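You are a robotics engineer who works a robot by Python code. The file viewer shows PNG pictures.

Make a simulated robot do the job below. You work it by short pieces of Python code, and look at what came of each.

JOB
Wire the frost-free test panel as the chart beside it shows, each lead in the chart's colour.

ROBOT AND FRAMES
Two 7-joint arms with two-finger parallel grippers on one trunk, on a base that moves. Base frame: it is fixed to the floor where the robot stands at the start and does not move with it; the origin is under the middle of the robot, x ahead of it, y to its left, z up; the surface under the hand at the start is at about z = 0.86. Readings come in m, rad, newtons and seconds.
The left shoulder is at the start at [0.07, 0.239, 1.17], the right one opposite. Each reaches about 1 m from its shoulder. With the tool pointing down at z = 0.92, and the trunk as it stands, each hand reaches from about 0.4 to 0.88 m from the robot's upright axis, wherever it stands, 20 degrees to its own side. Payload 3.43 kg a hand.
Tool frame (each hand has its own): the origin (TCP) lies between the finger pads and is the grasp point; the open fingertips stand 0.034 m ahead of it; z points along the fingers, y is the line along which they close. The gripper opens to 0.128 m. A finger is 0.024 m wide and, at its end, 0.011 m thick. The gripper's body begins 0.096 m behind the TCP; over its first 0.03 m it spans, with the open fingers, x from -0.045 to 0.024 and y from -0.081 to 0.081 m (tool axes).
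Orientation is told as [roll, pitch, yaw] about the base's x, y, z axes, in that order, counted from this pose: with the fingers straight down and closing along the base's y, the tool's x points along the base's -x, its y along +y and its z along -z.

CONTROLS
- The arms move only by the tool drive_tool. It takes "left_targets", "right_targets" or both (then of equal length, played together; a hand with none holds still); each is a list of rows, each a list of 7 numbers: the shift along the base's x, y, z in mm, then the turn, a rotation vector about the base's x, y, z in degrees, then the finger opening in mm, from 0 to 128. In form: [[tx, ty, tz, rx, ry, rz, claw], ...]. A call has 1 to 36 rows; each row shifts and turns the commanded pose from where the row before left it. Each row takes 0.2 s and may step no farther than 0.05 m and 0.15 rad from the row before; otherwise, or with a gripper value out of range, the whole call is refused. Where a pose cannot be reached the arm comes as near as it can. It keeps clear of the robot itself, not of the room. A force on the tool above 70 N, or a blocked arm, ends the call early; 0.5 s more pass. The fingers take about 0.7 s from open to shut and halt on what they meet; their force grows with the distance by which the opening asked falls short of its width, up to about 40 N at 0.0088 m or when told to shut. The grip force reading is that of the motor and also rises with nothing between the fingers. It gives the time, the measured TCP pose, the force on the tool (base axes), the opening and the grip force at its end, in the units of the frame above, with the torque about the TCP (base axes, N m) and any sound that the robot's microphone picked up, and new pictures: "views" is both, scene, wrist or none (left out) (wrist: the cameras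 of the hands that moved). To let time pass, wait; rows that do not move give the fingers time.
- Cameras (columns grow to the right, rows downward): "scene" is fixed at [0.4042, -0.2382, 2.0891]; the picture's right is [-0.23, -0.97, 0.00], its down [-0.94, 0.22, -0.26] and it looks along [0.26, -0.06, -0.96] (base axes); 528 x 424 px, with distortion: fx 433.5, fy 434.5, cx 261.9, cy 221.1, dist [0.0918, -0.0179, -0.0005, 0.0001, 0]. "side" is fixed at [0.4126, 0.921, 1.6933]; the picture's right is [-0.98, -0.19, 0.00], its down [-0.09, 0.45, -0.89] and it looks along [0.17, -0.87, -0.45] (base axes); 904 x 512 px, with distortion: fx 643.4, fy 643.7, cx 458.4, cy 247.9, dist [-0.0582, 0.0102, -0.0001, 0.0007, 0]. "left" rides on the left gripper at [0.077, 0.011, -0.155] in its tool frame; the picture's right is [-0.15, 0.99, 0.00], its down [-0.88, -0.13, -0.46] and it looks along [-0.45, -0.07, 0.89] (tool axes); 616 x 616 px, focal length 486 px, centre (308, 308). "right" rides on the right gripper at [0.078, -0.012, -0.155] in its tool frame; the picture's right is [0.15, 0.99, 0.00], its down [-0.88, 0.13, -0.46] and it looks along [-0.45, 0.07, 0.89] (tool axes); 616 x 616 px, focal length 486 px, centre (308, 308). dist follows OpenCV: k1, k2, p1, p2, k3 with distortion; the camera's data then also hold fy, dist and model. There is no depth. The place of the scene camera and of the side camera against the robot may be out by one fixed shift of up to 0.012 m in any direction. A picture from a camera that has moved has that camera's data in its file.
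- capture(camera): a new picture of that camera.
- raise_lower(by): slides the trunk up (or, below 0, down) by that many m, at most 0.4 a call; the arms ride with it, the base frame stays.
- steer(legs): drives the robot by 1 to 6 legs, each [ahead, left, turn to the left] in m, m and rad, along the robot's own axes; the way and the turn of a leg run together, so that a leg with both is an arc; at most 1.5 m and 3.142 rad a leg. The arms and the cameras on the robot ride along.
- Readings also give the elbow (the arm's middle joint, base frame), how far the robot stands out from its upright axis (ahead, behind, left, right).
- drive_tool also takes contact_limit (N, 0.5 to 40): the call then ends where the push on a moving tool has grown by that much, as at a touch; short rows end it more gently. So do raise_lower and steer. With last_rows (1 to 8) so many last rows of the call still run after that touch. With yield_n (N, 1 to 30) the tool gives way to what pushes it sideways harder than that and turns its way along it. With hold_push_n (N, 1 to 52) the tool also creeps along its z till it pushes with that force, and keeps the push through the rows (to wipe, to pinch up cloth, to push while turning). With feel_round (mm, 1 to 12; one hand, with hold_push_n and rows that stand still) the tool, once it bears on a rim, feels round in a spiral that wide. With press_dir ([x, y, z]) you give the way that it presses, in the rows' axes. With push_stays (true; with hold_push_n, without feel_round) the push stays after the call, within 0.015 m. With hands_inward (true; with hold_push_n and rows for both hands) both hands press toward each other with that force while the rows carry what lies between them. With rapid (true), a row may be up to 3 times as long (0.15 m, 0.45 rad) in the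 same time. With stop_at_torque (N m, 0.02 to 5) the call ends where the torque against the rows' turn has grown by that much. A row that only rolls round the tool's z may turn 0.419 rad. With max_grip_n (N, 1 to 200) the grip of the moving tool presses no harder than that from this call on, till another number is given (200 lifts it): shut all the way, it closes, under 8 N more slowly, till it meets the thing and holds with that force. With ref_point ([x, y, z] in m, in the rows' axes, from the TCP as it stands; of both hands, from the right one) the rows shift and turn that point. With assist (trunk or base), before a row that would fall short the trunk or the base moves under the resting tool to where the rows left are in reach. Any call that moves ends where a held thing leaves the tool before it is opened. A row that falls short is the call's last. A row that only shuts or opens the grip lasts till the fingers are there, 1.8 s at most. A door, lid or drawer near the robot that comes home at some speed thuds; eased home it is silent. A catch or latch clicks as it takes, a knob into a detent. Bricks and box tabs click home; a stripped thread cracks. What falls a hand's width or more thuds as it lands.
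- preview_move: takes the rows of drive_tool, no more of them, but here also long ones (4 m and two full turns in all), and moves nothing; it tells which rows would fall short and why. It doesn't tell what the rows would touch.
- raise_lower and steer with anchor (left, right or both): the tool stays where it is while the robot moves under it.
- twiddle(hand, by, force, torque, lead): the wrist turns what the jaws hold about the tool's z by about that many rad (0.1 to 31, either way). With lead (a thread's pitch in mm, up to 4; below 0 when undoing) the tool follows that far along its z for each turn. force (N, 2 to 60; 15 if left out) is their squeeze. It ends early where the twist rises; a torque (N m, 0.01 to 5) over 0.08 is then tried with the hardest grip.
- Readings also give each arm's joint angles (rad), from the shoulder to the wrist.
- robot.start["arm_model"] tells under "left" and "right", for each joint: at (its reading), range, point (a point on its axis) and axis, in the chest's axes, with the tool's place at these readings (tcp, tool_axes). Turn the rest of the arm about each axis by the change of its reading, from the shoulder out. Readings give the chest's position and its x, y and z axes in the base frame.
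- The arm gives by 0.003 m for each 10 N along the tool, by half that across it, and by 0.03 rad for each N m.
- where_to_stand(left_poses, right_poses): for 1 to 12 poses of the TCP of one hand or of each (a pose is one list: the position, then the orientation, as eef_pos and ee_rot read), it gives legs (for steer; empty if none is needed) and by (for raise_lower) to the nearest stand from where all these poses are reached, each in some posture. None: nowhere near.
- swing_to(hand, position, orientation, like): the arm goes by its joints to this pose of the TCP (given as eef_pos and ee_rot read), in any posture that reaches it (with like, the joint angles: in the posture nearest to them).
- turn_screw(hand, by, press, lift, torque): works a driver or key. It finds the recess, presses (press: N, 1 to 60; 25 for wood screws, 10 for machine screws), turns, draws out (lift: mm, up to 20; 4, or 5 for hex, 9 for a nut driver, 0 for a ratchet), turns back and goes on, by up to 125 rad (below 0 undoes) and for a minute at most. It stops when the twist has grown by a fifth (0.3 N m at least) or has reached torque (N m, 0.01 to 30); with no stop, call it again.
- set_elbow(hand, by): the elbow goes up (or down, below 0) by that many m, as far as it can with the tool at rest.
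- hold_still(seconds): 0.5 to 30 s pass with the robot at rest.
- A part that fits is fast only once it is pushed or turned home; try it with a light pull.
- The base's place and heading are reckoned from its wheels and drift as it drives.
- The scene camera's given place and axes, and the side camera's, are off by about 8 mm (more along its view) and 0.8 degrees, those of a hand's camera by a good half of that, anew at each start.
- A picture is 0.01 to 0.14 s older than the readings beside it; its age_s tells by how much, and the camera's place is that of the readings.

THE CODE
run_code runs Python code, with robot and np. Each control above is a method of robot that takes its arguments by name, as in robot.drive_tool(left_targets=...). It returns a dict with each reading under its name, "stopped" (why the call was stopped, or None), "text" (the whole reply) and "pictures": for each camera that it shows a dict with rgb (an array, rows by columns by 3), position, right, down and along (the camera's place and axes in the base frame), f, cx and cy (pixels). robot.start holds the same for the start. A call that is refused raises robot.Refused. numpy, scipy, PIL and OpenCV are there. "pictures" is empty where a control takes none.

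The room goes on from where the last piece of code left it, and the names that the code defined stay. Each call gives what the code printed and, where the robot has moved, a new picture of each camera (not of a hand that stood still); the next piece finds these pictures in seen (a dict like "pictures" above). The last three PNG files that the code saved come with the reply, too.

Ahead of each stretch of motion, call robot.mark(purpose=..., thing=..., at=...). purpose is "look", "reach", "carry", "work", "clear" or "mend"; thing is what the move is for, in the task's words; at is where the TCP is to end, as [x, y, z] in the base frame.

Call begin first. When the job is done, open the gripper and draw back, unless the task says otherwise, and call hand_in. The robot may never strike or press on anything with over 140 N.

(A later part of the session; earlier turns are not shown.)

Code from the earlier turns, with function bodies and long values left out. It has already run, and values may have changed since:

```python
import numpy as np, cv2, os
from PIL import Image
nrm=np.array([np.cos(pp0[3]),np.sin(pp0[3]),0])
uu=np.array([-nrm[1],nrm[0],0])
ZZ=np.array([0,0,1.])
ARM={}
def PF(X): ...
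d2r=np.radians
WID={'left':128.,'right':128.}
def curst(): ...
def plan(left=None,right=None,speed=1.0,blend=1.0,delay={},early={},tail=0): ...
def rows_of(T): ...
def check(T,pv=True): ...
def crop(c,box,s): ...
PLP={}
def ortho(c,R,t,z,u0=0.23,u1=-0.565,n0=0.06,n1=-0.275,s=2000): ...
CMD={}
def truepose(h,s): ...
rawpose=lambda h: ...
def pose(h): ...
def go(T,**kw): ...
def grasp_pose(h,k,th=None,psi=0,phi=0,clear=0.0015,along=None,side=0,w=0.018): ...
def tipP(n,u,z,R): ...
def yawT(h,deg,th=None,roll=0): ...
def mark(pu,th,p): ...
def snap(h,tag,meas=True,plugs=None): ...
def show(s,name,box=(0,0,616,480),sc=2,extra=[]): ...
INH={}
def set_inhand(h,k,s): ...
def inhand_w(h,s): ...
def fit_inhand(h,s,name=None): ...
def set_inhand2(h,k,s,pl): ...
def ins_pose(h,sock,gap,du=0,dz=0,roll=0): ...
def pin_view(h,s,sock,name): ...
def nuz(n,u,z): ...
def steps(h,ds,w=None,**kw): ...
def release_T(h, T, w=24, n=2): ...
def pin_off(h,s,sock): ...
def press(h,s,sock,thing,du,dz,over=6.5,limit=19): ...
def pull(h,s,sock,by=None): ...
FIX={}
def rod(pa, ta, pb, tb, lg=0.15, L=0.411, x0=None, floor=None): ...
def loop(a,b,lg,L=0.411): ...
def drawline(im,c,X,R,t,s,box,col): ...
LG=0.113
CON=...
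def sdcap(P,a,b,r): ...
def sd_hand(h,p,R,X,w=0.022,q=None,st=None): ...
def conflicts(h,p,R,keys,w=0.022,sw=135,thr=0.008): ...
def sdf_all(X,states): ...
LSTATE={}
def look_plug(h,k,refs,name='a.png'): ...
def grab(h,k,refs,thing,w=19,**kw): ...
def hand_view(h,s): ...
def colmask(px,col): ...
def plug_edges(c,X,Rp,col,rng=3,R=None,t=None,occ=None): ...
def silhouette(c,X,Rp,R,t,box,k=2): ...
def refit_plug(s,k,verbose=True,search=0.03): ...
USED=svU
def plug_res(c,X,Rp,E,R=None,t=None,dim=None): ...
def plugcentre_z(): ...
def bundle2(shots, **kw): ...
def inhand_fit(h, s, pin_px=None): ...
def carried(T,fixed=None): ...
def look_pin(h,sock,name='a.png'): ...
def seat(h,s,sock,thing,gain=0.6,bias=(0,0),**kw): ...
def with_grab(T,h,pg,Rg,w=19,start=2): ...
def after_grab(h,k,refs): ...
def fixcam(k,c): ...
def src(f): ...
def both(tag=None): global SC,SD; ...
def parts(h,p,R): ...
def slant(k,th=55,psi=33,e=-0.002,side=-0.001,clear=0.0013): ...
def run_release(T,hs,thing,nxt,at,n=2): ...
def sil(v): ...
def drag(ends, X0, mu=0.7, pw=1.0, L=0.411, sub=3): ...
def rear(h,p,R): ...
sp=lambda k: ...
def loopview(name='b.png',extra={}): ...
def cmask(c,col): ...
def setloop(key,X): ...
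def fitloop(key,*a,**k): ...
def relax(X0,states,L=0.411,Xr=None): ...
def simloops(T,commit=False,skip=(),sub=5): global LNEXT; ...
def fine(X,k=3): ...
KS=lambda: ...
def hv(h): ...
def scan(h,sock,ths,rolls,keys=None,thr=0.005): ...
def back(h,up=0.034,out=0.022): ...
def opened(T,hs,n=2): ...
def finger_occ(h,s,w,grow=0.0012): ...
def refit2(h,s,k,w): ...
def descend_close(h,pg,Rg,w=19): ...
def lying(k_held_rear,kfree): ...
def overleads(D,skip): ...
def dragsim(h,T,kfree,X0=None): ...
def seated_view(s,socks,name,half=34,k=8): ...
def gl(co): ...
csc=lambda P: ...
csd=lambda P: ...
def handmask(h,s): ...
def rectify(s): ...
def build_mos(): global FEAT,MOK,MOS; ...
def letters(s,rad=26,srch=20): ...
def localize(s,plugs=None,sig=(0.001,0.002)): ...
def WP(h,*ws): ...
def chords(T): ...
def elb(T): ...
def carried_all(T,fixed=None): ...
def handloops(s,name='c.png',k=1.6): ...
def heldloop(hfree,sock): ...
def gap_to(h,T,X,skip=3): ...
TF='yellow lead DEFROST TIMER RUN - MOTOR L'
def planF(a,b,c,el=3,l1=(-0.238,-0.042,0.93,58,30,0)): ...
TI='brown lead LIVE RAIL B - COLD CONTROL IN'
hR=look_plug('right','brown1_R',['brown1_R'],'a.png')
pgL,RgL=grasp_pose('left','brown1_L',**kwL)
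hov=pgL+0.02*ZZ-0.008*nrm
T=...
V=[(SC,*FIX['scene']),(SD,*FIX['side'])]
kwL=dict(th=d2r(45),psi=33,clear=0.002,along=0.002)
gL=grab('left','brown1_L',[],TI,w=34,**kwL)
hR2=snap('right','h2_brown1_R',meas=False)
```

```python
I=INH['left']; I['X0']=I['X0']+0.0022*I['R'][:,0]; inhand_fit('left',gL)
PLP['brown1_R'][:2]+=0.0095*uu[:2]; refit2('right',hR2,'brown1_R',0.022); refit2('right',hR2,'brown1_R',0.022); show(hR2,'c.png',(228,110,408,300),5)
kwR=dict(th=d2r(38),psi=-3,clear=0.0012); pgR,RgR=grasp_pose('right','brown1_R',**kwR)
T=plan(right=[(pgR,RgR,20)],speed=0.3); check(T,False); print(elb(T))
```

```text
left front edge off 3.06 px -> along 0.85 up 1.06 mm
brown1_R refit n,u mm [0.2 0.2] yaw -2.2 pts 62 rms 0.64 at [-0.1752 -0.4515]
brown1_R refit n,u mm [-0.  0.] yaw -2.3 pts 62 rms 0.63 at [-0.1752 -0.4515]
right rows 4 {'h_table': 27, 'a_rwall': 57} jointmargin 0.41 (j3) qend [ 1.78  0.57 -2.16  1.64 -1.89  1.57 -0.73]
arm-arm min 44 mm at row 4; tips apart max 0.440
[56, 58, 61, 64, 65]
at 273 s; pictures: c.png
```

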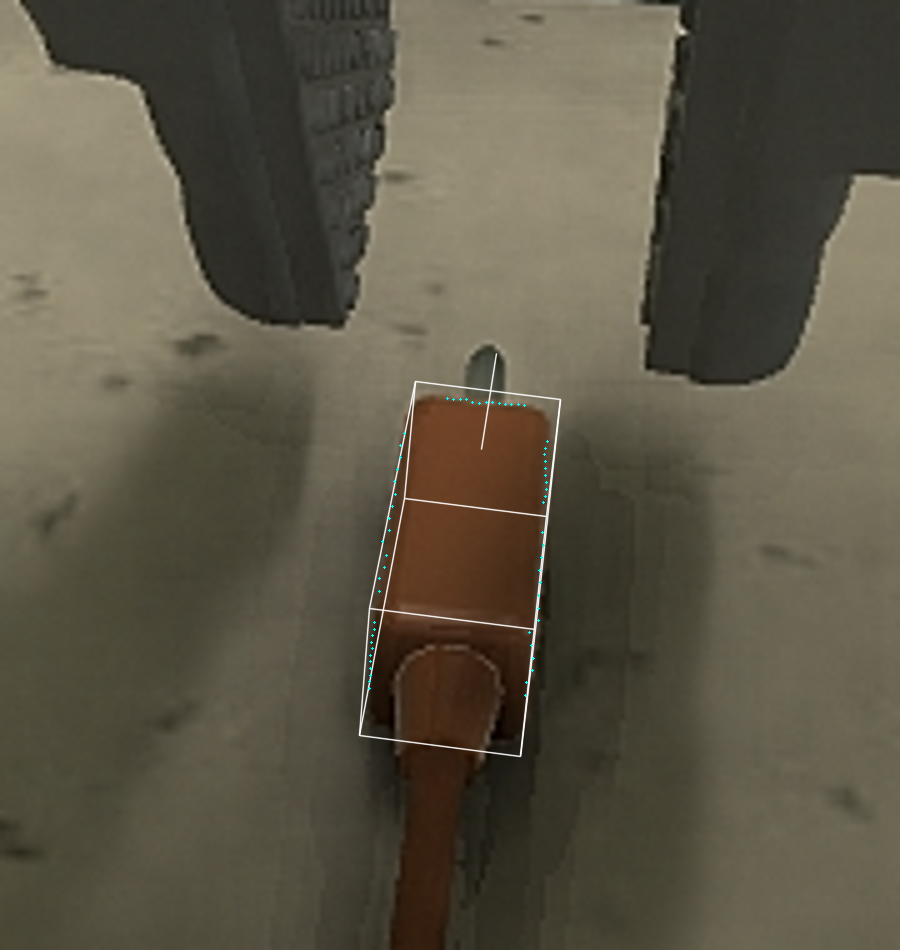

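```python
kwR=dict(th=d2r(38),psi=0,clear=0.0012)
gR=grab('right','brown1_R',[],TI,w=21,**kwR); inhand_fit('right',gR)
gL2=snap('left','g2_brown1_L',meas=False); gL2['dn']=np.zeros(6); inhand_fit('left',gL2)
Image.fromarray(np.hstack([hand_view('left',gL2),hand_view('right',gR)])).save('a.png')
```

```text
clear {'panel': 129, 'wall': 164, 'rwall': 122, 'table': 27}
right err mm(n,u,z) [-1.9 -0.3  0.4] deg [-0.22 -0.23 -0.07]
  > right joints allow a turn about the tool's z of: [4.014, -2.269]
right tip [-0.1752 -0.4514  0.8673] F(n,u,z) [-0.5  0.5  1.4] w 0.0109 g 40.5 q [ 1.8   0.58 -2.18  1.7  -1.92  1.55 -0.73] el [-0.432 -0.439  1.237]
t 274.7 chest z 1.1698
right localized on [] [] 0 letters (0.00 px) dn [0. 0. 0. 0. 0. 0.] rms 0.00
in hand right [-0.0002  0.      0.0359] 38.25325581716277
right front edge off -2.03 px -> along -0.64 up -0.60 mm
left front edge off 3.09 px -> along 0.86 up 1.07 mm
at 275 s; pictures: scene, right, side, a.png
```

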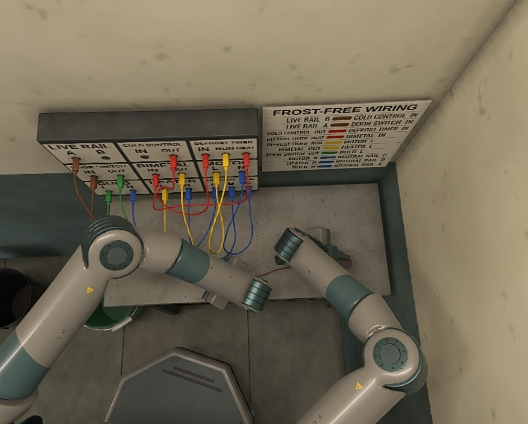

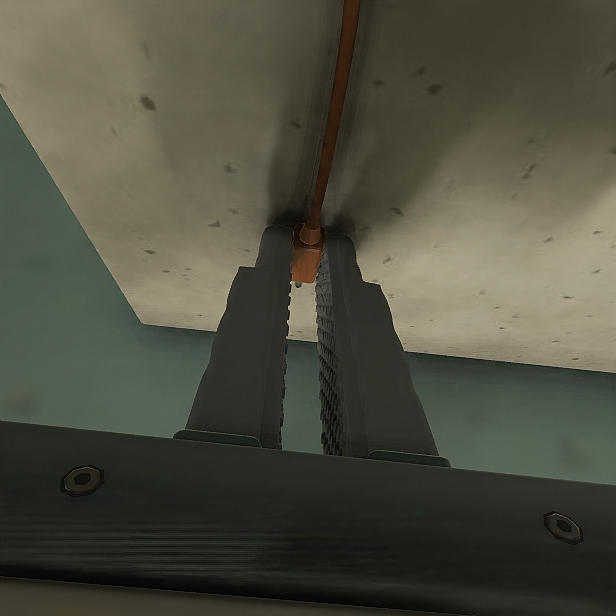

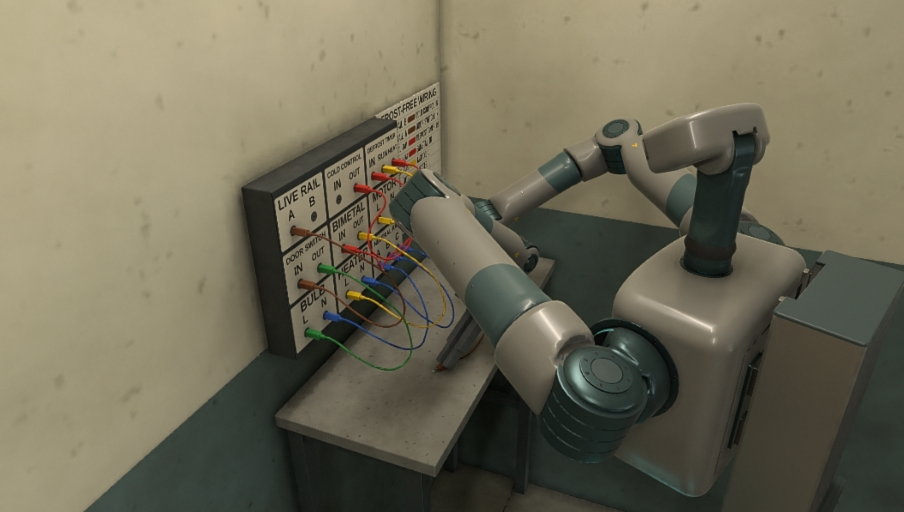

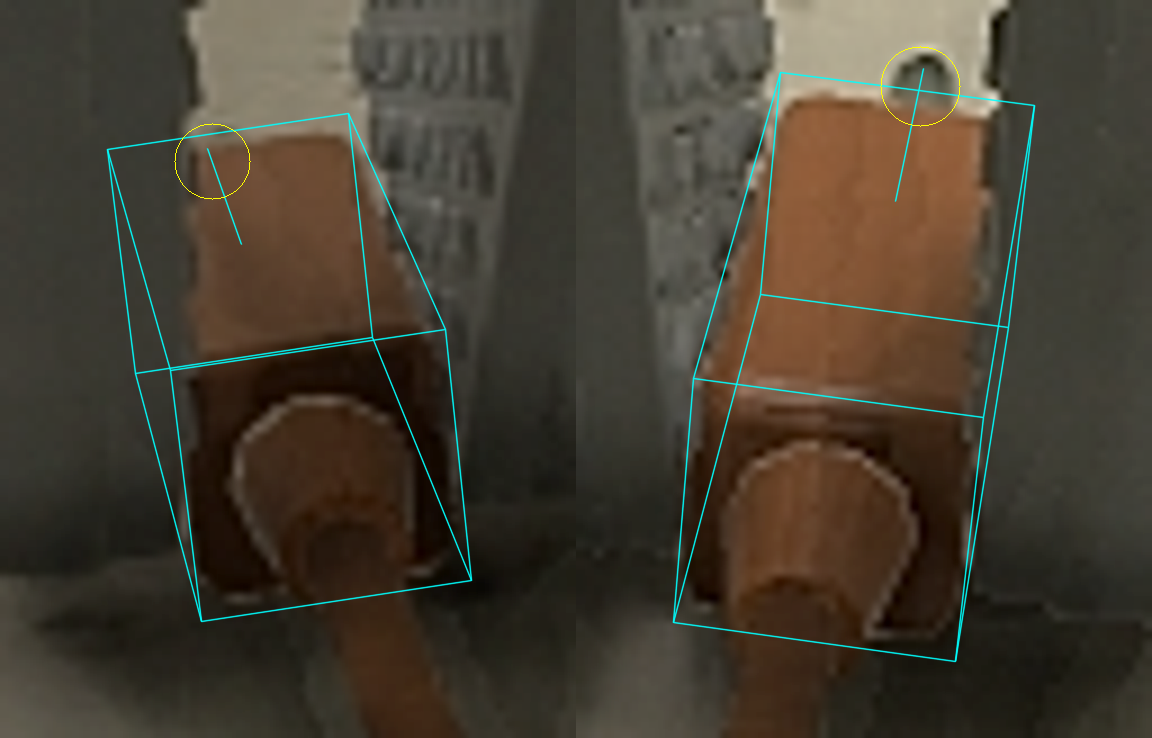

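```python
st=curst()
pA,RA=ins_pose('left','LR_B',0.006,roll=0)
def planI(er=0):
  return plan(left=WP('left',(-0.215,-0.02,0.888,58,42,0),(-0.255,0.015,0.97,48,34,0),(-0.255,0.06,1.12,28,30,0),(-0.18,0.092,1.235,8,38,0),(-0.08,0.108,1.232,0,45,0))+[(pA,RA)],
       right=WP('right',(-0.205,-0.44,0.895,-96,32,0),(-0.235,-0.385,0.99,-92,27,0),(-0.245,-0.27,1.13,-58,27,0),(-0.215,-0.14,1.25,-20,32,6),(-0.15,-0.055,1.265,-6,36,10)),speed=0.85,early={'right':er})
for er in (0,2):
    T=planI(er); check(T,False); print(chords(T)); print(elb(T))
T=planI(0); simloops(T); X=carried(T); print(np.round(PF(X)[::2],3).tolist())
```

```text
left rows 20 {'h_panel': 49, 'h_table': 25} jointmargin 0.17 (j2) qend [ 2.26  0.62 -1.69  2.06 -1.72  1.71 -1.43]
right rows 20 {'h_table': 26, 'a_rwall': 39} jointmargin 0.33 (j6) qend [ 2.24  0.46 -1.5   1.92 -1.44  1.37 -1.78]
arm-arm min 35 mm at row 0; tips apart max 0.423
[403, 400, 394, 387, 381, 373, 362, 350, 338, 326, 314, 302, 291, 280, 270, 262, 253, 237, 218, 207, 203]
[63, 57, 45, 40, 39, 40, 43, 48, 53, 59, 65, 71, 76, 80, 85, 89, 95, 106, 118, 126, 130]
left rows 22 {'h_panel': 49, 'h_table': 25} jointmargin 0.17 (j2) qend [ 2.26  0.62 -1.69  2.06 -1.72  1.71 -1.43]
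right rows 22 {'h_table': 26, 'a_rwall': 39} jointmargin 0.33 (j6) qend [ 2.24  0.46 -1.5   1.92 -1.44  1.37 -1.78]
arm-arm min 35 mm at row 10; tips apart max 0.423
[403, 400, 393, 385, 377, 369, 357, 346, 333, 320, 308, 295, 283, 270, 257, 245, 231, 211, 190, 182, 189, 199, 203]
[63, 57, 45, 40, 39, 40, 43, 48, 53, 59, 65, 71, 76, 80, 85, 89, 95, 106, 118, 126, 130, 130, 130]
 loop b min gap 17 mm, max push 0 mm, end [0. 0. 0.] 
 loop c min gap 2 mm, max push 0 mm, end [-0. -0.  0.] 1:l.body/0
 loop f min gap 17 mm, max push 0 mm, end [0. 0. 0.] 
 carried cable: height over table [1, 1, 1, 16, 42, 69, 96, 124, 152, 182, 210, 235, 257, 278, 298, 312, 318, 316, 310, 306, 304] max chord 0.403 {}
[[-0.048, 0.11, 1.226], [-0.088, 0.111, 1.217], [-0.125, 0.109, 1.199], [-0.16, 0.102, 1.18], [-0.196, 0.086, 1.167], [-0.227, 0.059, 1.165], [-0.246, 0.026, 1.179], [-0.248, -0.006, 1.204], [-0.233, -0.03, 1.232], [-0.202, -0.046, 1.255], [-0.163, -0.053, 1.264]]
at 275 s; pictures: none, as the robot has not moved
```

```python
pv=robot.preview_move(**rows_of(T))['text']; print(pv)
if 'every row is in reach' in pv:
    mark('carry',TI,pA); r=go(T)
    sL=look_pin('left','LR_B','a.png')
```

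```text
every row is in reach
left err mm(n,u,z) [-0.2 -2.4 -0.4] deg [-0.11  0.09  0.36]
right err mm(n,u,z) [-1.7 -2.5 -0.3] deg [ 0.07 -0.01 -0.03]
  > left joints allow a turn about the tool's z of: [1.571, -4.363]
  > right joints allow a turn about the tool's z of: [5.411, -1.222]
left tip [-0.0344  0.1102  1.2294] F(n,u,z) [ 0.8 -0.3  0.1] w 0.0107 g 40.1 q [ 2.37  0.6  -1.81  2.06 -1.67  1.62 -1.41] el [-0.21   0.447  1.428]
right tip [-0.15  -0.055  1.265] F(n,u,z) [-0.6 -0.3  0.3] w 0.0109 g 39.9 q [ 2.24  0.47 -1.48  1.94 -1.44  1.38 -1.78] el [-0.467 -0.373  1.417]
t 280.0 chest z 1.1687
left localized on ['CC_IN'] [] 11 letters (0.04 px) dn [-2.5  0.4 -0.7  0.4  1.7 -0.3] rms 0.51
left front edge off 3.55 px -> along 0.98 up 1.23 mm
left pin tip - socket (n,u,z) mm [-4.89 -1.49 -0.1 ] axis yaw,pitch deg [ 0.3 -0.1] box [268 223 328 313]
at 280 s; pictures: scene, right, left, side, a.png
```

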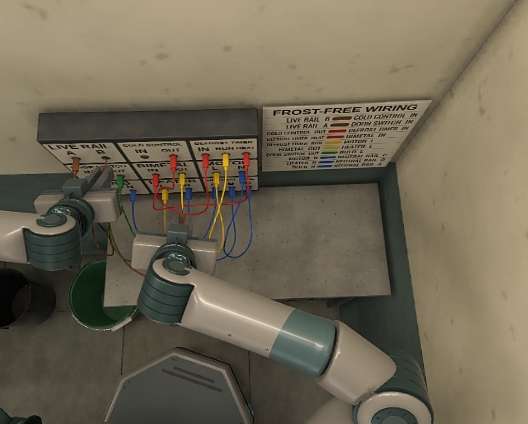

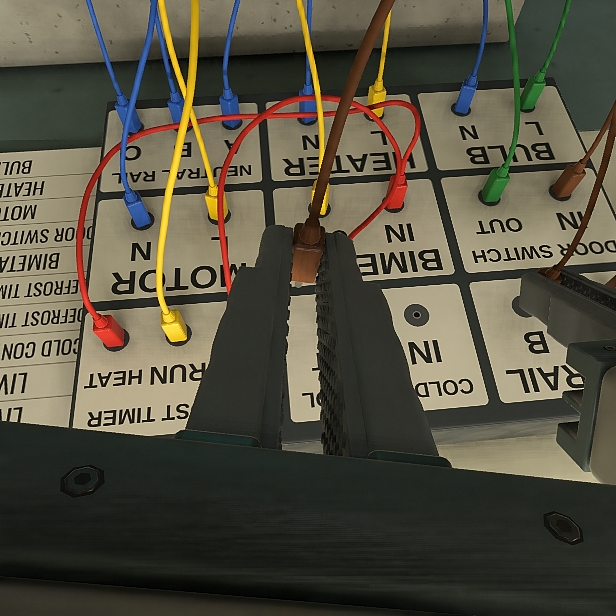

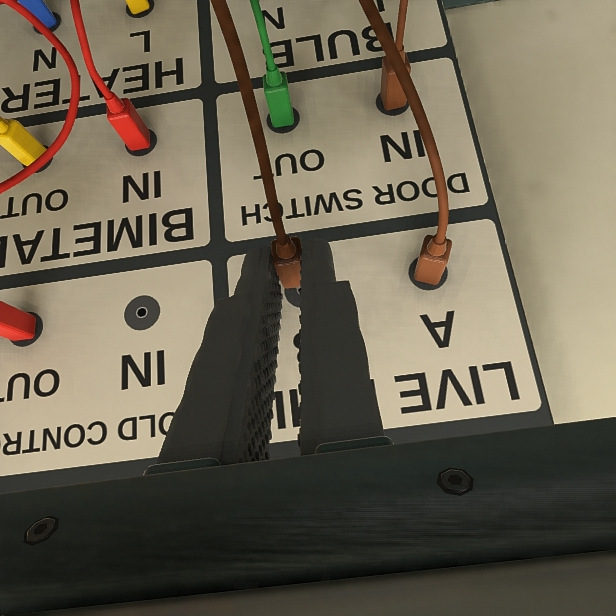

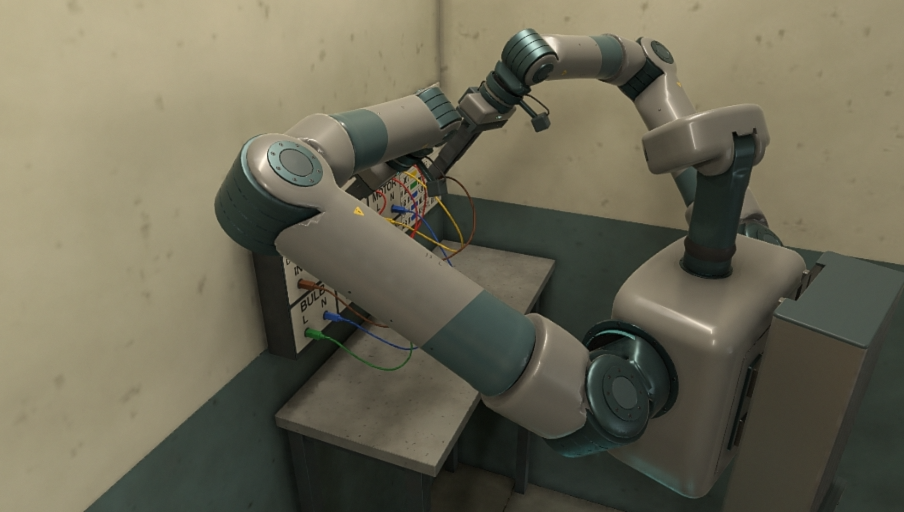

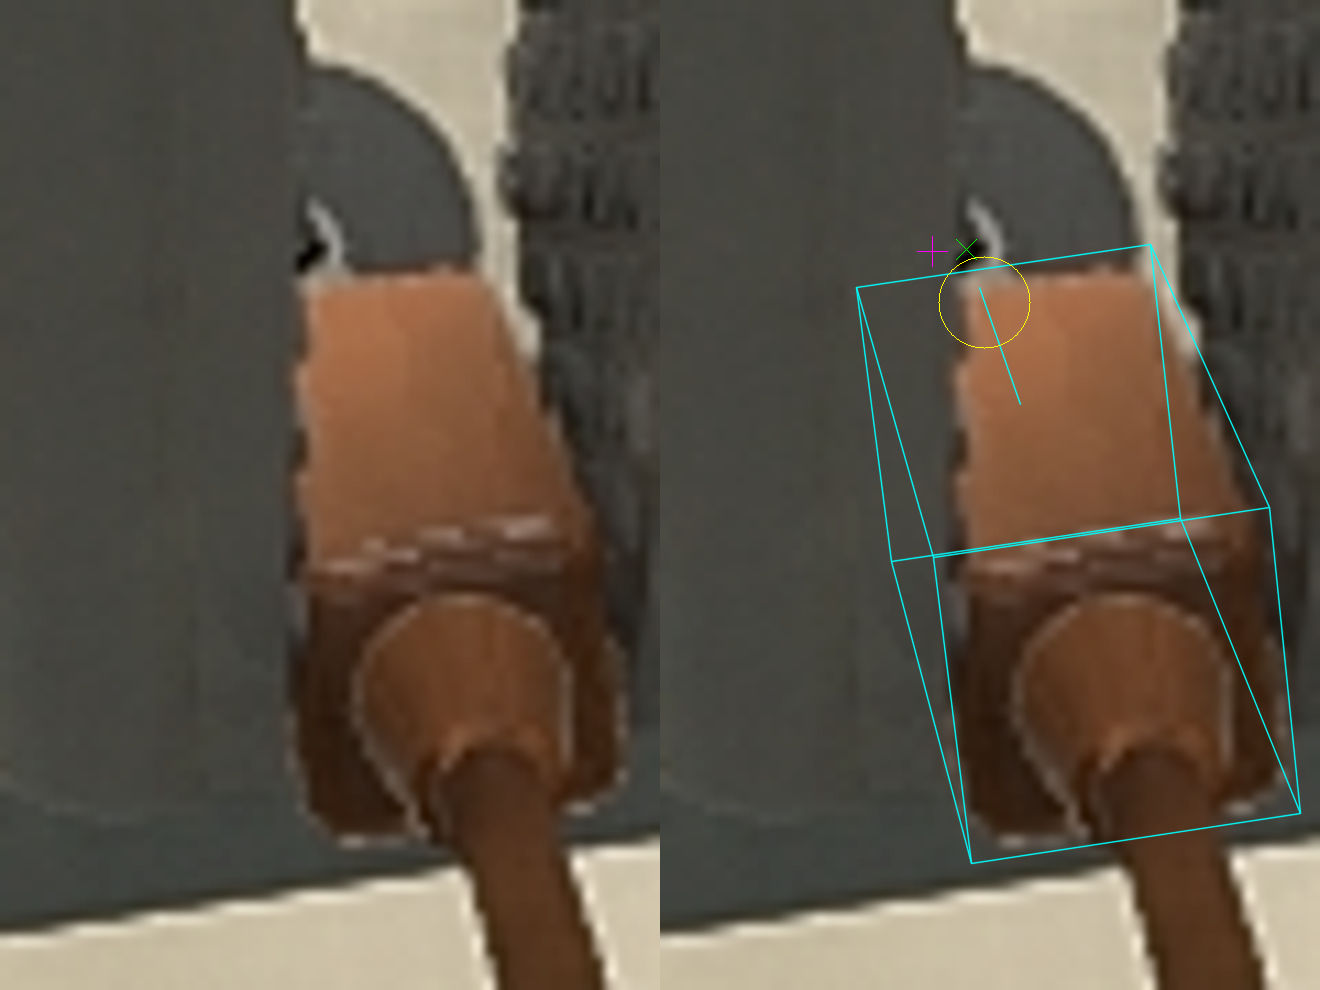

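```python
s3=seat('left',sL,'LR_B',TI,gain=0.75,bias=(0.1,0.3))
both()
```

```text
left err mm(n,u,z) [-5.9 -1.2  1.8] deg [0.47 0.9  0.07]
  > left joints allow a turn about the tool's z of: [1.396, -4.538]
  > heard: snap
left tip [-0.0084  0.1097  1.2295] F(n,u,z) [-18.1   3.2  -0.2] w 0.0107 g 40.2 q [ 2.34  0.61 -1.82  2.   -1.68  1.6  -1.47] el [-0.2    0.446  1.42 ]
t 282.4 chest z 1.1678
left localized on ['CC_IN'] [] 15 letters (0.05 px) dn [-0.7  1.   0.  -0.4  2.  -0.1] rms 0.28
depth [13.53  0.19  0.15]
left err mm(n,u,z) [ 2.5 -1.8  0. ] deg [ 0.04 -0.24  0.15]
  > left joints allow a turn about the tool's z of: [1.571, -4.538]
left tip [-0.0189  0.1097  1.2295] F(n,u,z) [6.6 1.7 1.7] w 0.0107 g 40.2 q [ 2.35  0.61 -1.81  2.03 -1.7   1.61 -1.44] el [-0.203  0.449  1.422]
t 283.4 chest z 1.1683
left localized on ['CC_IN'] [] 15 letters (0.08 px) dn [-0.6  0.6  0.5 -1.9  0.9 -0. ] rms 0.30
depth after pull [13.51  0.18  0.28]
at 283 s; pictures: scene, left, side
```

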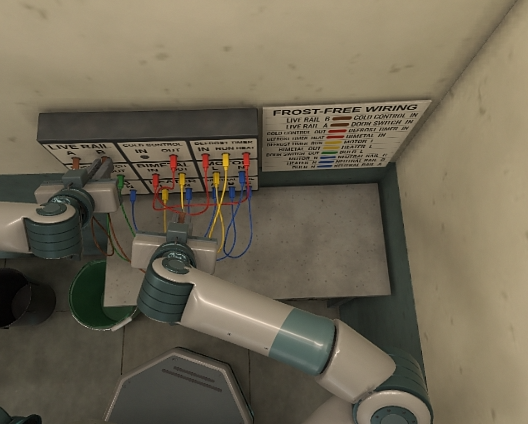

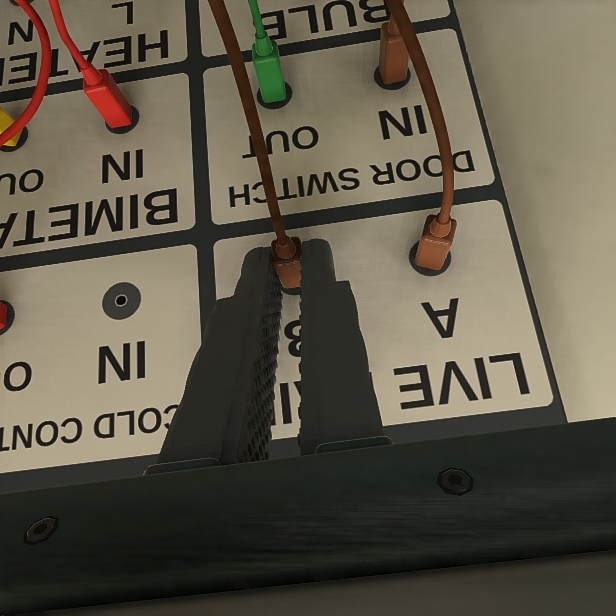

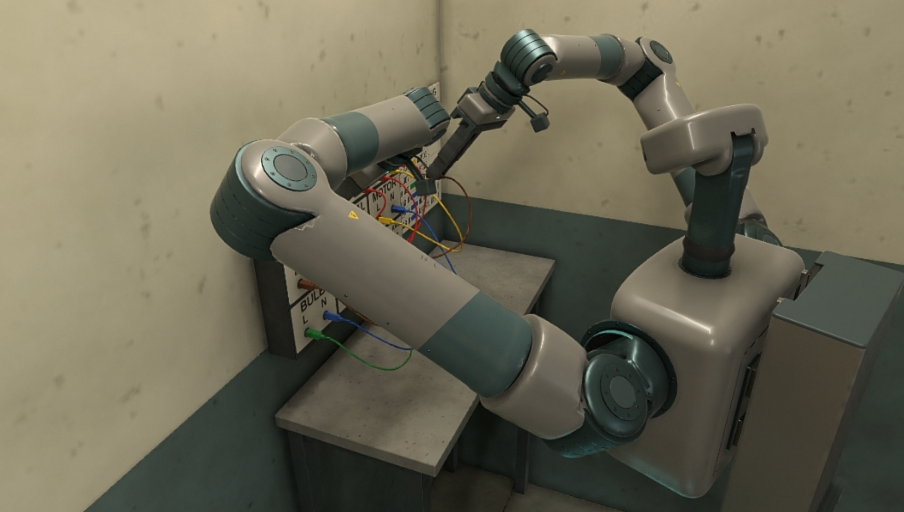

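```python
st=curst()
sR=snap('right','wait_i',meas=False); localize(sR); inhand_fit('right',sR); CMD['right']=truepose('right',sR)
pB,RB=ins_pose('right','CC_IN',0.006,roll=10)
WID['left']=23
for fin in [(-0.17,0.22,1.29,5,28,0,50),(-0.17,0.25,1.30,10,24,0,50),(-0.19,0.2,1.3,5,26,0,50)]:
    T=opened(plan(left=[back('left',0.034,0.022)]+WP('left',(-0.10,0.14,1.285,2,38,0,28),fin),
              right=WP('right',(-0.11,0.008,1.25,-2,38,10),(-0.065,0.029,1.232,0,38,10))+[(pB,RB)],delay={'right':5},speed=0.7),ARM)
    check(T,False)
simloops(T)
XS=carried_all(T,{'left':'LR_B'})
print(' '.join(gap_to('left',T,XS[i],0).split()[i] for i in range(len(XS))))
carried(T,{'left':'LR_B'});
```

```text
right localized on ['CC_IN'] [] 25 letters (0.07 px) dn [ 0.8  1.9  0.3 -0.1 -0.7  2.1] rms 0.35
right front edge off -2.11 px -> along -0.67 up -0.62 mm
left rows 14 {'h_panel': 31} jointmargin 0.19 (j6) qend [ 2.6   0.77 -1.69  2.09 -1.12  1.82 -1.45]
right rows 14 {'h_panel': 46} jointmargin 0.58 (j4) qend [ 2.11  0.21 -1.54  1.65 -1.58  1.24 -1.91]
arm-arm min 65 mm at row 10; tips apart max 0.242
left rows 14 {'h_panel': 31} jointmargin 0.17 (j6) qend [ 2.7   0.8  -1.81  2.03 -1.05  1.83 -1.48]
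right rows 14 {'h_panel': 46} jointmargin 0.58 (j4) qend [ 2.11  0.21 -1.54  1.65 -1.58  1.24 -1.91]
arm-arm min 67 mm at row 5; tips apart max 0.268
left rows 14 {'h_panel': 31} jointmargin 0.19 (j6) qend [ 2.62  0.71 -1.68  2.05 -1.06  1.82 -1.42]
right rows 14 {'h_panel': 46} jointmargin 0.58 (j4) qend [ 2.11  0.21 -1.54  1.65 -1.58  1.24 -1.91]
arm-arm min 58 mm at row 10; tips apart max 0.241
f-1 f-1 f-1 f1 f16 f32 f45 f58 f71 f85 f101 f116 f129 f135 f138
 carried cable: height over table [306, 306, 306, 306, 306, 306, 306, 306, 302, 293, 283, 276, 274, 274, 274] max chord 0.217 {'h': 0}
at 283 s; pictures: none, as the robot has not moved
```

```python
T=opened(plan(left=[back('left',0.034,0.022)]+WP('left',(-0.10,0.14,1.285,2,38,0,28),(-0.17,0.22,1.29,5,28,0,50)),
              right=WP('right',(-0.11,0.008,1.25,-2,38,10),(-0.065,0.029,1.232,0,38,10))+[(pB,RB)],delay={'right':5},speed=0.7),ARM)
pv=robot.preview_move(**rows_of(T))['text']; print(pv)
if 'every row is in reach' in pv:
    r=run_release(T,['left'],TI,('carry',TI),pB)
    sR=look_pin('right','CC_IN','a.png')
```

```text
every row is in reach
left err mm(n,u,z) [ 0.3 -2.2 -0. ] deg [0.09 0.1  0.01]
  > left joints allow a turn about the tool's z of: [1.571, -4.538]
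left tip [-0.0165  0.1102  1.2294] F(n,u,z) [-0.6  0.1 -0.9] w 0.023 g 0.0 q [ 2.34  0.61 -1.81  2.03 -1.7   1.61 -1.44] el [-0.202  0.447  1.422]
t 285.1 chest z 1.1685
left err mm(n,u,z) [-1.5 -3.1  1.1] deg [-0.36  0.43 -0.49]
right err mm(n,u,z) [ 0.9 -1.3  1.9] deg [-0.26  0.19 -0.15]
  > left joints allow a turn about the tool's z of: [1.571, -4.538]
  > right joints allow a turn about the tool's z of: [4.887, -1.047]
left tip [-0.17  0.22  1.29] F(n,u,z) [ 0.6 -0.5  0. ] w 0.0501 g 0.1 q [ 2.58  0.78 -1.65  2.09 -1.12  1.84 -1.44] el [-0.27   0.534  1.447]
right tip [-0.0346  0.0297  1.2281] F(n,u,z) [-0.2  0.5  0.5] w 0.0107 g 40.5 q [ 2.11  0.21 -1.53  1.64 -1.58  1.26 -1.91] el [-0.376 -0.294  1.388]
t 289.1 chest z 1.1687
right localized on [] [] 34 letters (0.11 px) dn [-0.3  0.8  0.6  1.  -0.1  1.4] rms 0.25
right front edge off -1.75 px -> along -0.55 up -0.51 mm
right pin tip - socket (n,u,z) mm [-4.9  -0.48  1.07] axis yaw,pitch deg [-0.  -0.1] box [268 222 328 312]
at 289 s; pictures: scene, right, left, side, a.png
```

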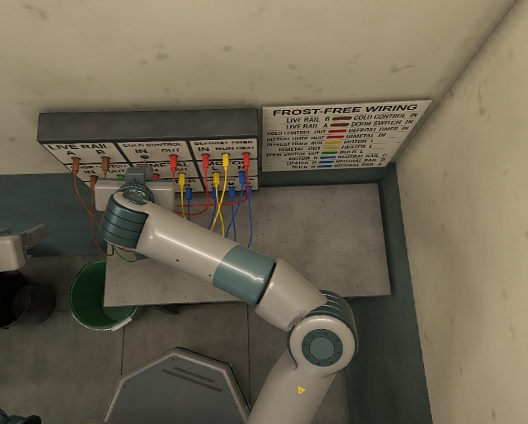

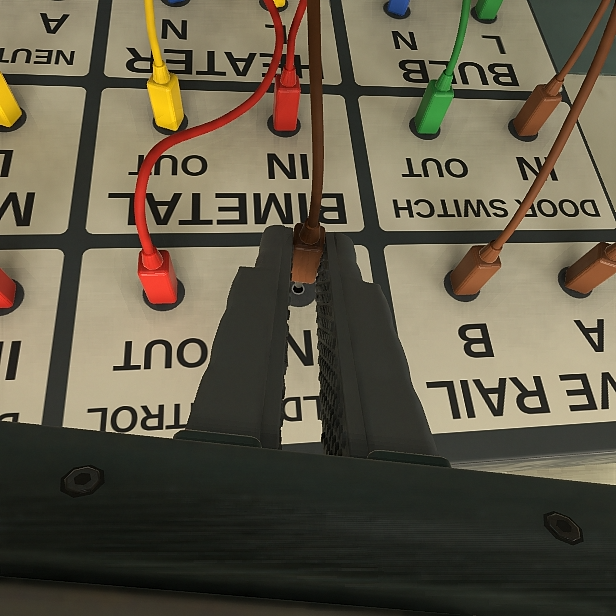

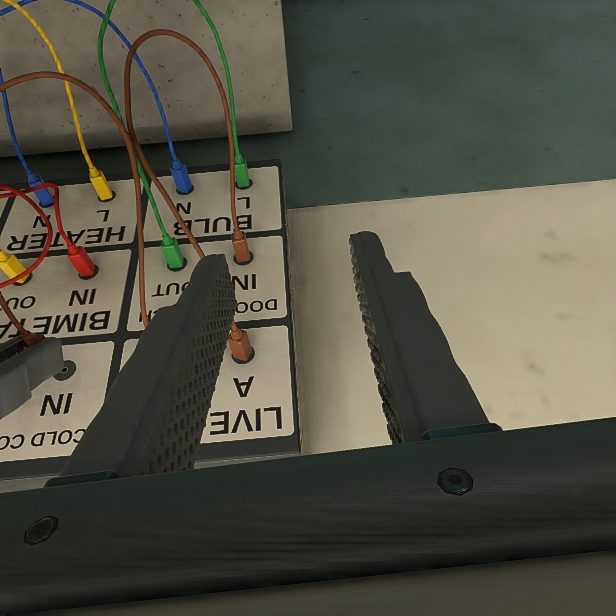

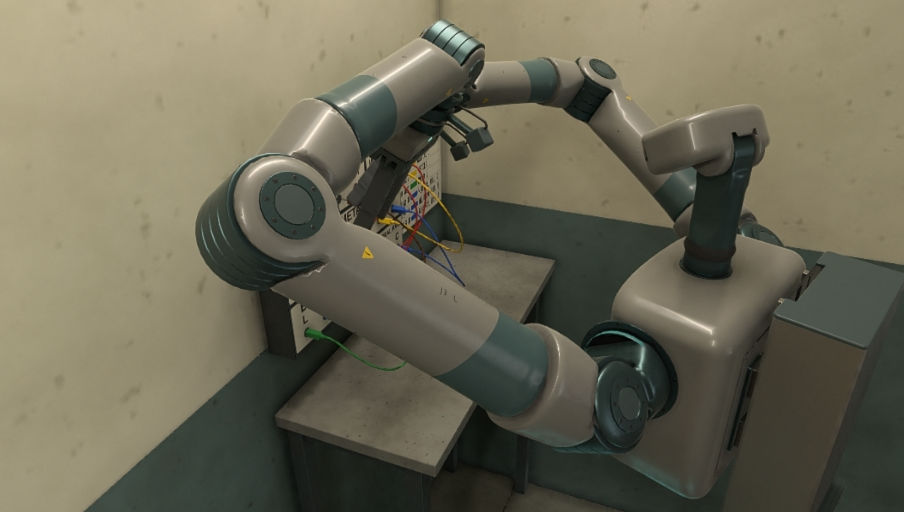

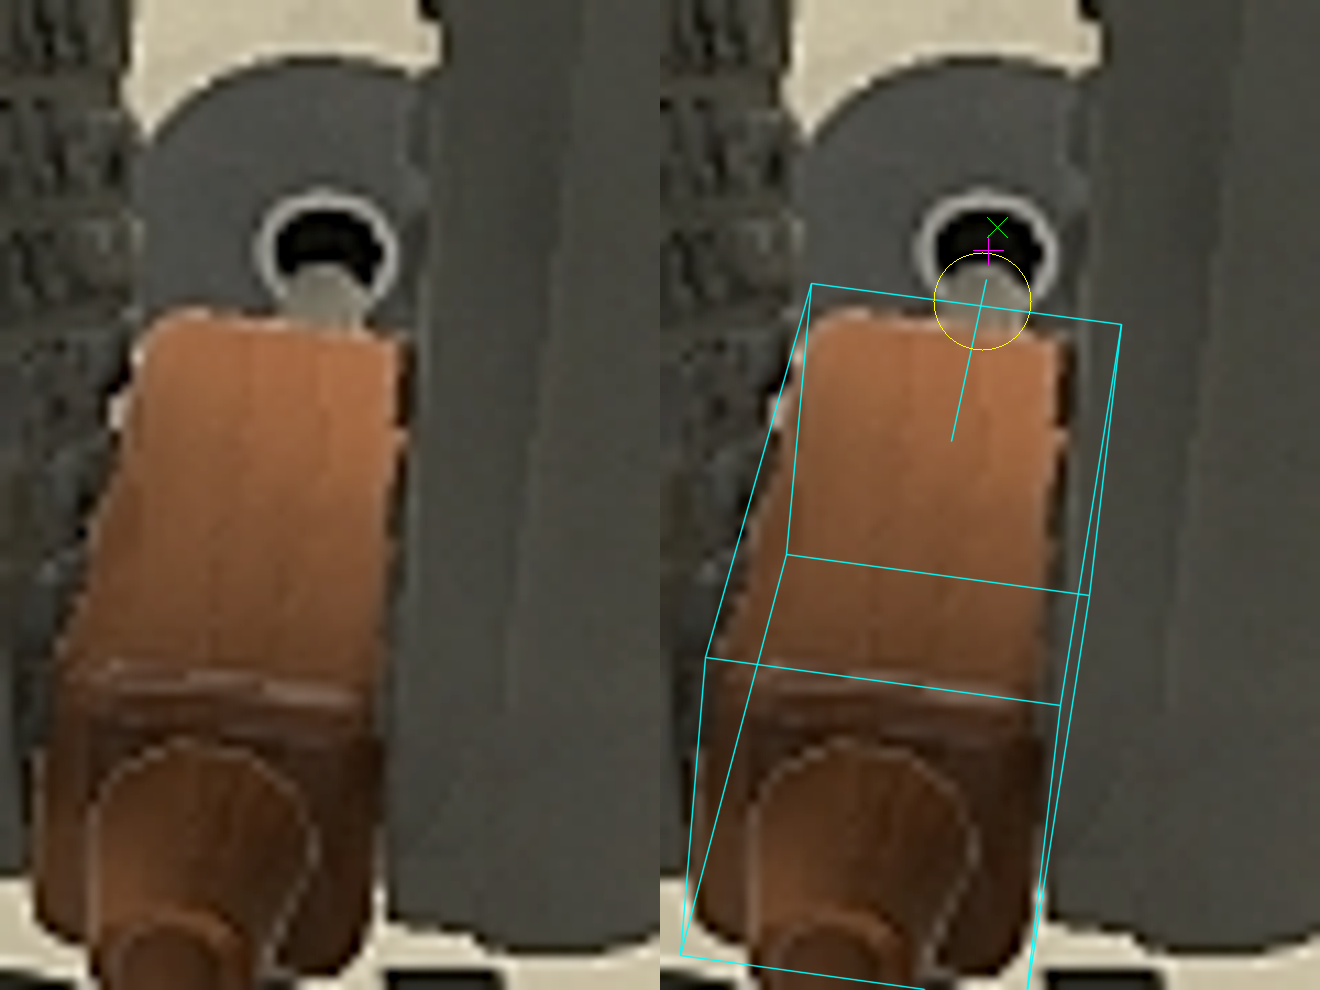

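```python
s3=seat('right',sR,'CC_IN',TI,gain=0.7,bias=(0.3,0.2))
both(); print(len(USED),sorted(USED))
```

```text
right err mm(n,u,z) [-4.3 -1.1 -0.1] deg [0.1  0.74 0.18]
  > right joints allow a turn about the tool's z of: [4.887, -0.873]
  > heard: snap
right tip [-0.0086  0.0298  1.2285] F(n,u,z) [-11.1   0.4  -1.7] w 0.0107 g 40.0 q [ 2.09  0.18 -1.53  1.56 -1.57  1.26 -1.97] el [-0.367 -0.283  1.379]
t 291.5 chest z 1.1691
right localized on [] [] 33 letters (0.10 px) dn [ 0.1  0.9  0.6  1.3 -0.5  0.7] rms 0.25
depth [14.93  0.11 -0.38]
right err mm(n,u,z) [ 2.3 -0.4 -0.7] deg [ 0.03 -0.33  0.16]
  > right joints allow a turn about the tool's z of: [4.887, -1.047]
right tip [-0.0161  0.0298  1.2285] F(n,u,z) [ 6.7  2.  -0.6] w 0.0107 g 39.9 q [ 2.09  0.19 -1.53  1.59 -1.6   1.25 -1.94] el [-0.37  -0.285  1.382]
t 292.4 chest z 1.168
right localized on [] [] 33 letters (0.11 px) dn [ 0.5  2.1 -0.5  0.2 -0.   1.2] rms 0.34
depth after pull [14.93  0.08 -0.27]
20 ['BM_IN', 'BM_OUT', 'B_L', 'B_N', 'CC_IN', 'CC_OUT', 'DS_IN', 'DS_OUT', 'DT_HEAT', 'DT_IN', 'DT_RUN', 'H_L', 'H_N', 'LR_A', 'LR_B', 'M_L', 'M_N', 'NR_A', 'NR_B', 'NR_C']
at 292 s; pictures: scene, right, side
```

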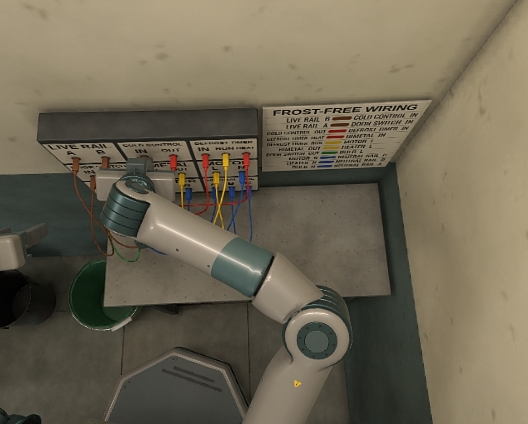

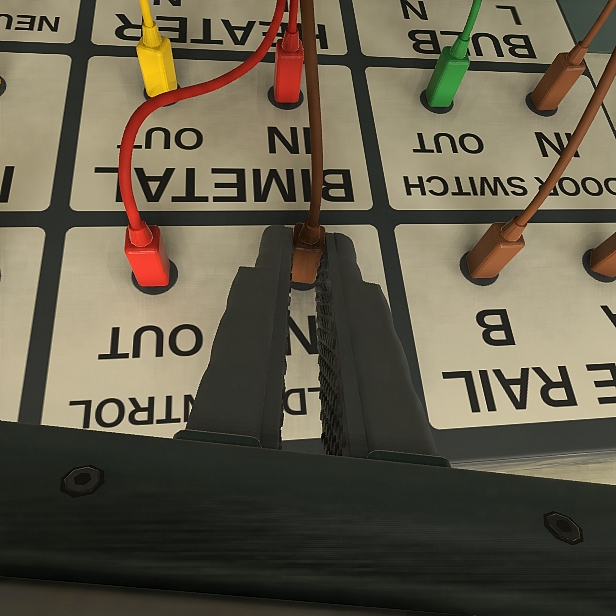

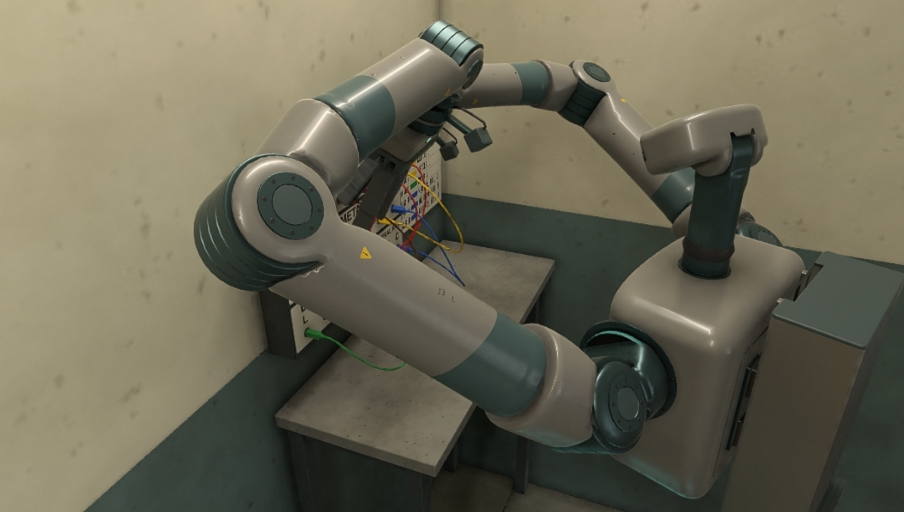

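```python
st=curst(); setloop('i',loop(*CON['i'],LG)); LSTATE.clear(); WID['right']=23
for fin in [(-0.25,-0.14,1.28,-6,40,0,70),(-0.24,-0.12,1.29,-10,38,0,70),(-0.23,-0.10,1.29,-10,40,0,70)]:
    T=opened(plan(right=[back('right',0.034,0.022)]+WP('right',(-0.11,0.005,1.285,-2,38,8,28),fin),speed=0.8),['right'])
    check(T,False); print(elb(T)); p,R,w=T['right'][-1]; print(conflicts('right',p,R,KS(),0.07,thr=0.15))
simloops(T)
```

```text
right rows 13 {'h_panel': 27} jointmargin 0.33 (j4) qend [ 2.35  0.69 -1.44  2.18 -1.39  1.52 -1.83]
arm-arm min 100 mm at row 5; tips apart max 0.369
[216, 216, 216, 214, 208, 197, 184, 166, 146, 126, 107, 89, 79, 75]
f:fing115
right rows 13 {'h_panel': 27} jointmargin 0.41 (j4) qend [ 2.37  0.6  -1.46  2.1  -1.36  1.57 -1.76]
arm-arm min 100 mm at row 5; tips apart max 0.347
[216, 216, 216, 214, 209, 199, 188, 174, 159, 144, 129, 115, 107, 104]
f:fing118
right rows 12 {'h_panel': 27} jointmargin 0.41 (j4) qend [ 2.38  0.55 -1.46  2.1  -1.4   1.55 -1.71]
arm-arm min 100 mm at row 5; tips apart max 0.325
[216, 216, 216, 214, 208, 198, 186, 173, 158, 143, 130, 122, 119]
f:fing113
at 292 s; pictures: none, as the robot has not moved
```

```python
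T=opened(plan(right=[back('right',0.034,0.022)]+WP('right',(-0.11,0.005,1.285,-2,38,8,28),(-0.25,-0.14,1.28,-6,40,0,70)),speed=0.8),['right'])
pv=robot.preview_move(**rows_of(T))['text']; print(pv)
if 'every row is in reach' in pv:
    mark('clear',TI,T['right'][-1][0]); r=go(T)
both()
fR=snap('right','final_r',meas=False); localize(fR); fL=snap('left','final_l',meas=False); localize(fL)
Image.fromarray(crop(SC,np.array([30,85,440,300]),4.4)).save('a.png')
Image.fromarray(crop(fR['c'],np.array([0,0,616,470]),2.6)[::-1,::-1]).save('b.png')
```

```text
every row is in reach
right err mm(n,u,z) [-1.2 -1.5  1.8] deg [-0.03  0.2  -0.07]
  > right joints allow a turn about the tool's z of: [4.887, -1.222]
right tip [-0.25 -0.14  1.28] F(n,u,z) [ 1.3 -0.  -0.6] w 0.0697 g 0.0 q [ 2.35  0.68 -1.43  2.18 -1.38  1.53 -1.82] el [-0.55  -0.426  1.419]
t 297.2 chest z 1.1678
right localized on [] [] 15 letters (0.07 px) dn [-1.4  0.7  0.1  0.1  1.1  2.8] rms 0.39
left localized on [] [] 5 letters (0.09 px) dn [ 0.2  0.2  0.3 -0.3 -0.3  0.6] rms 0.24
at 297 s; pictures: scene, right, side, a.png, b.png
```

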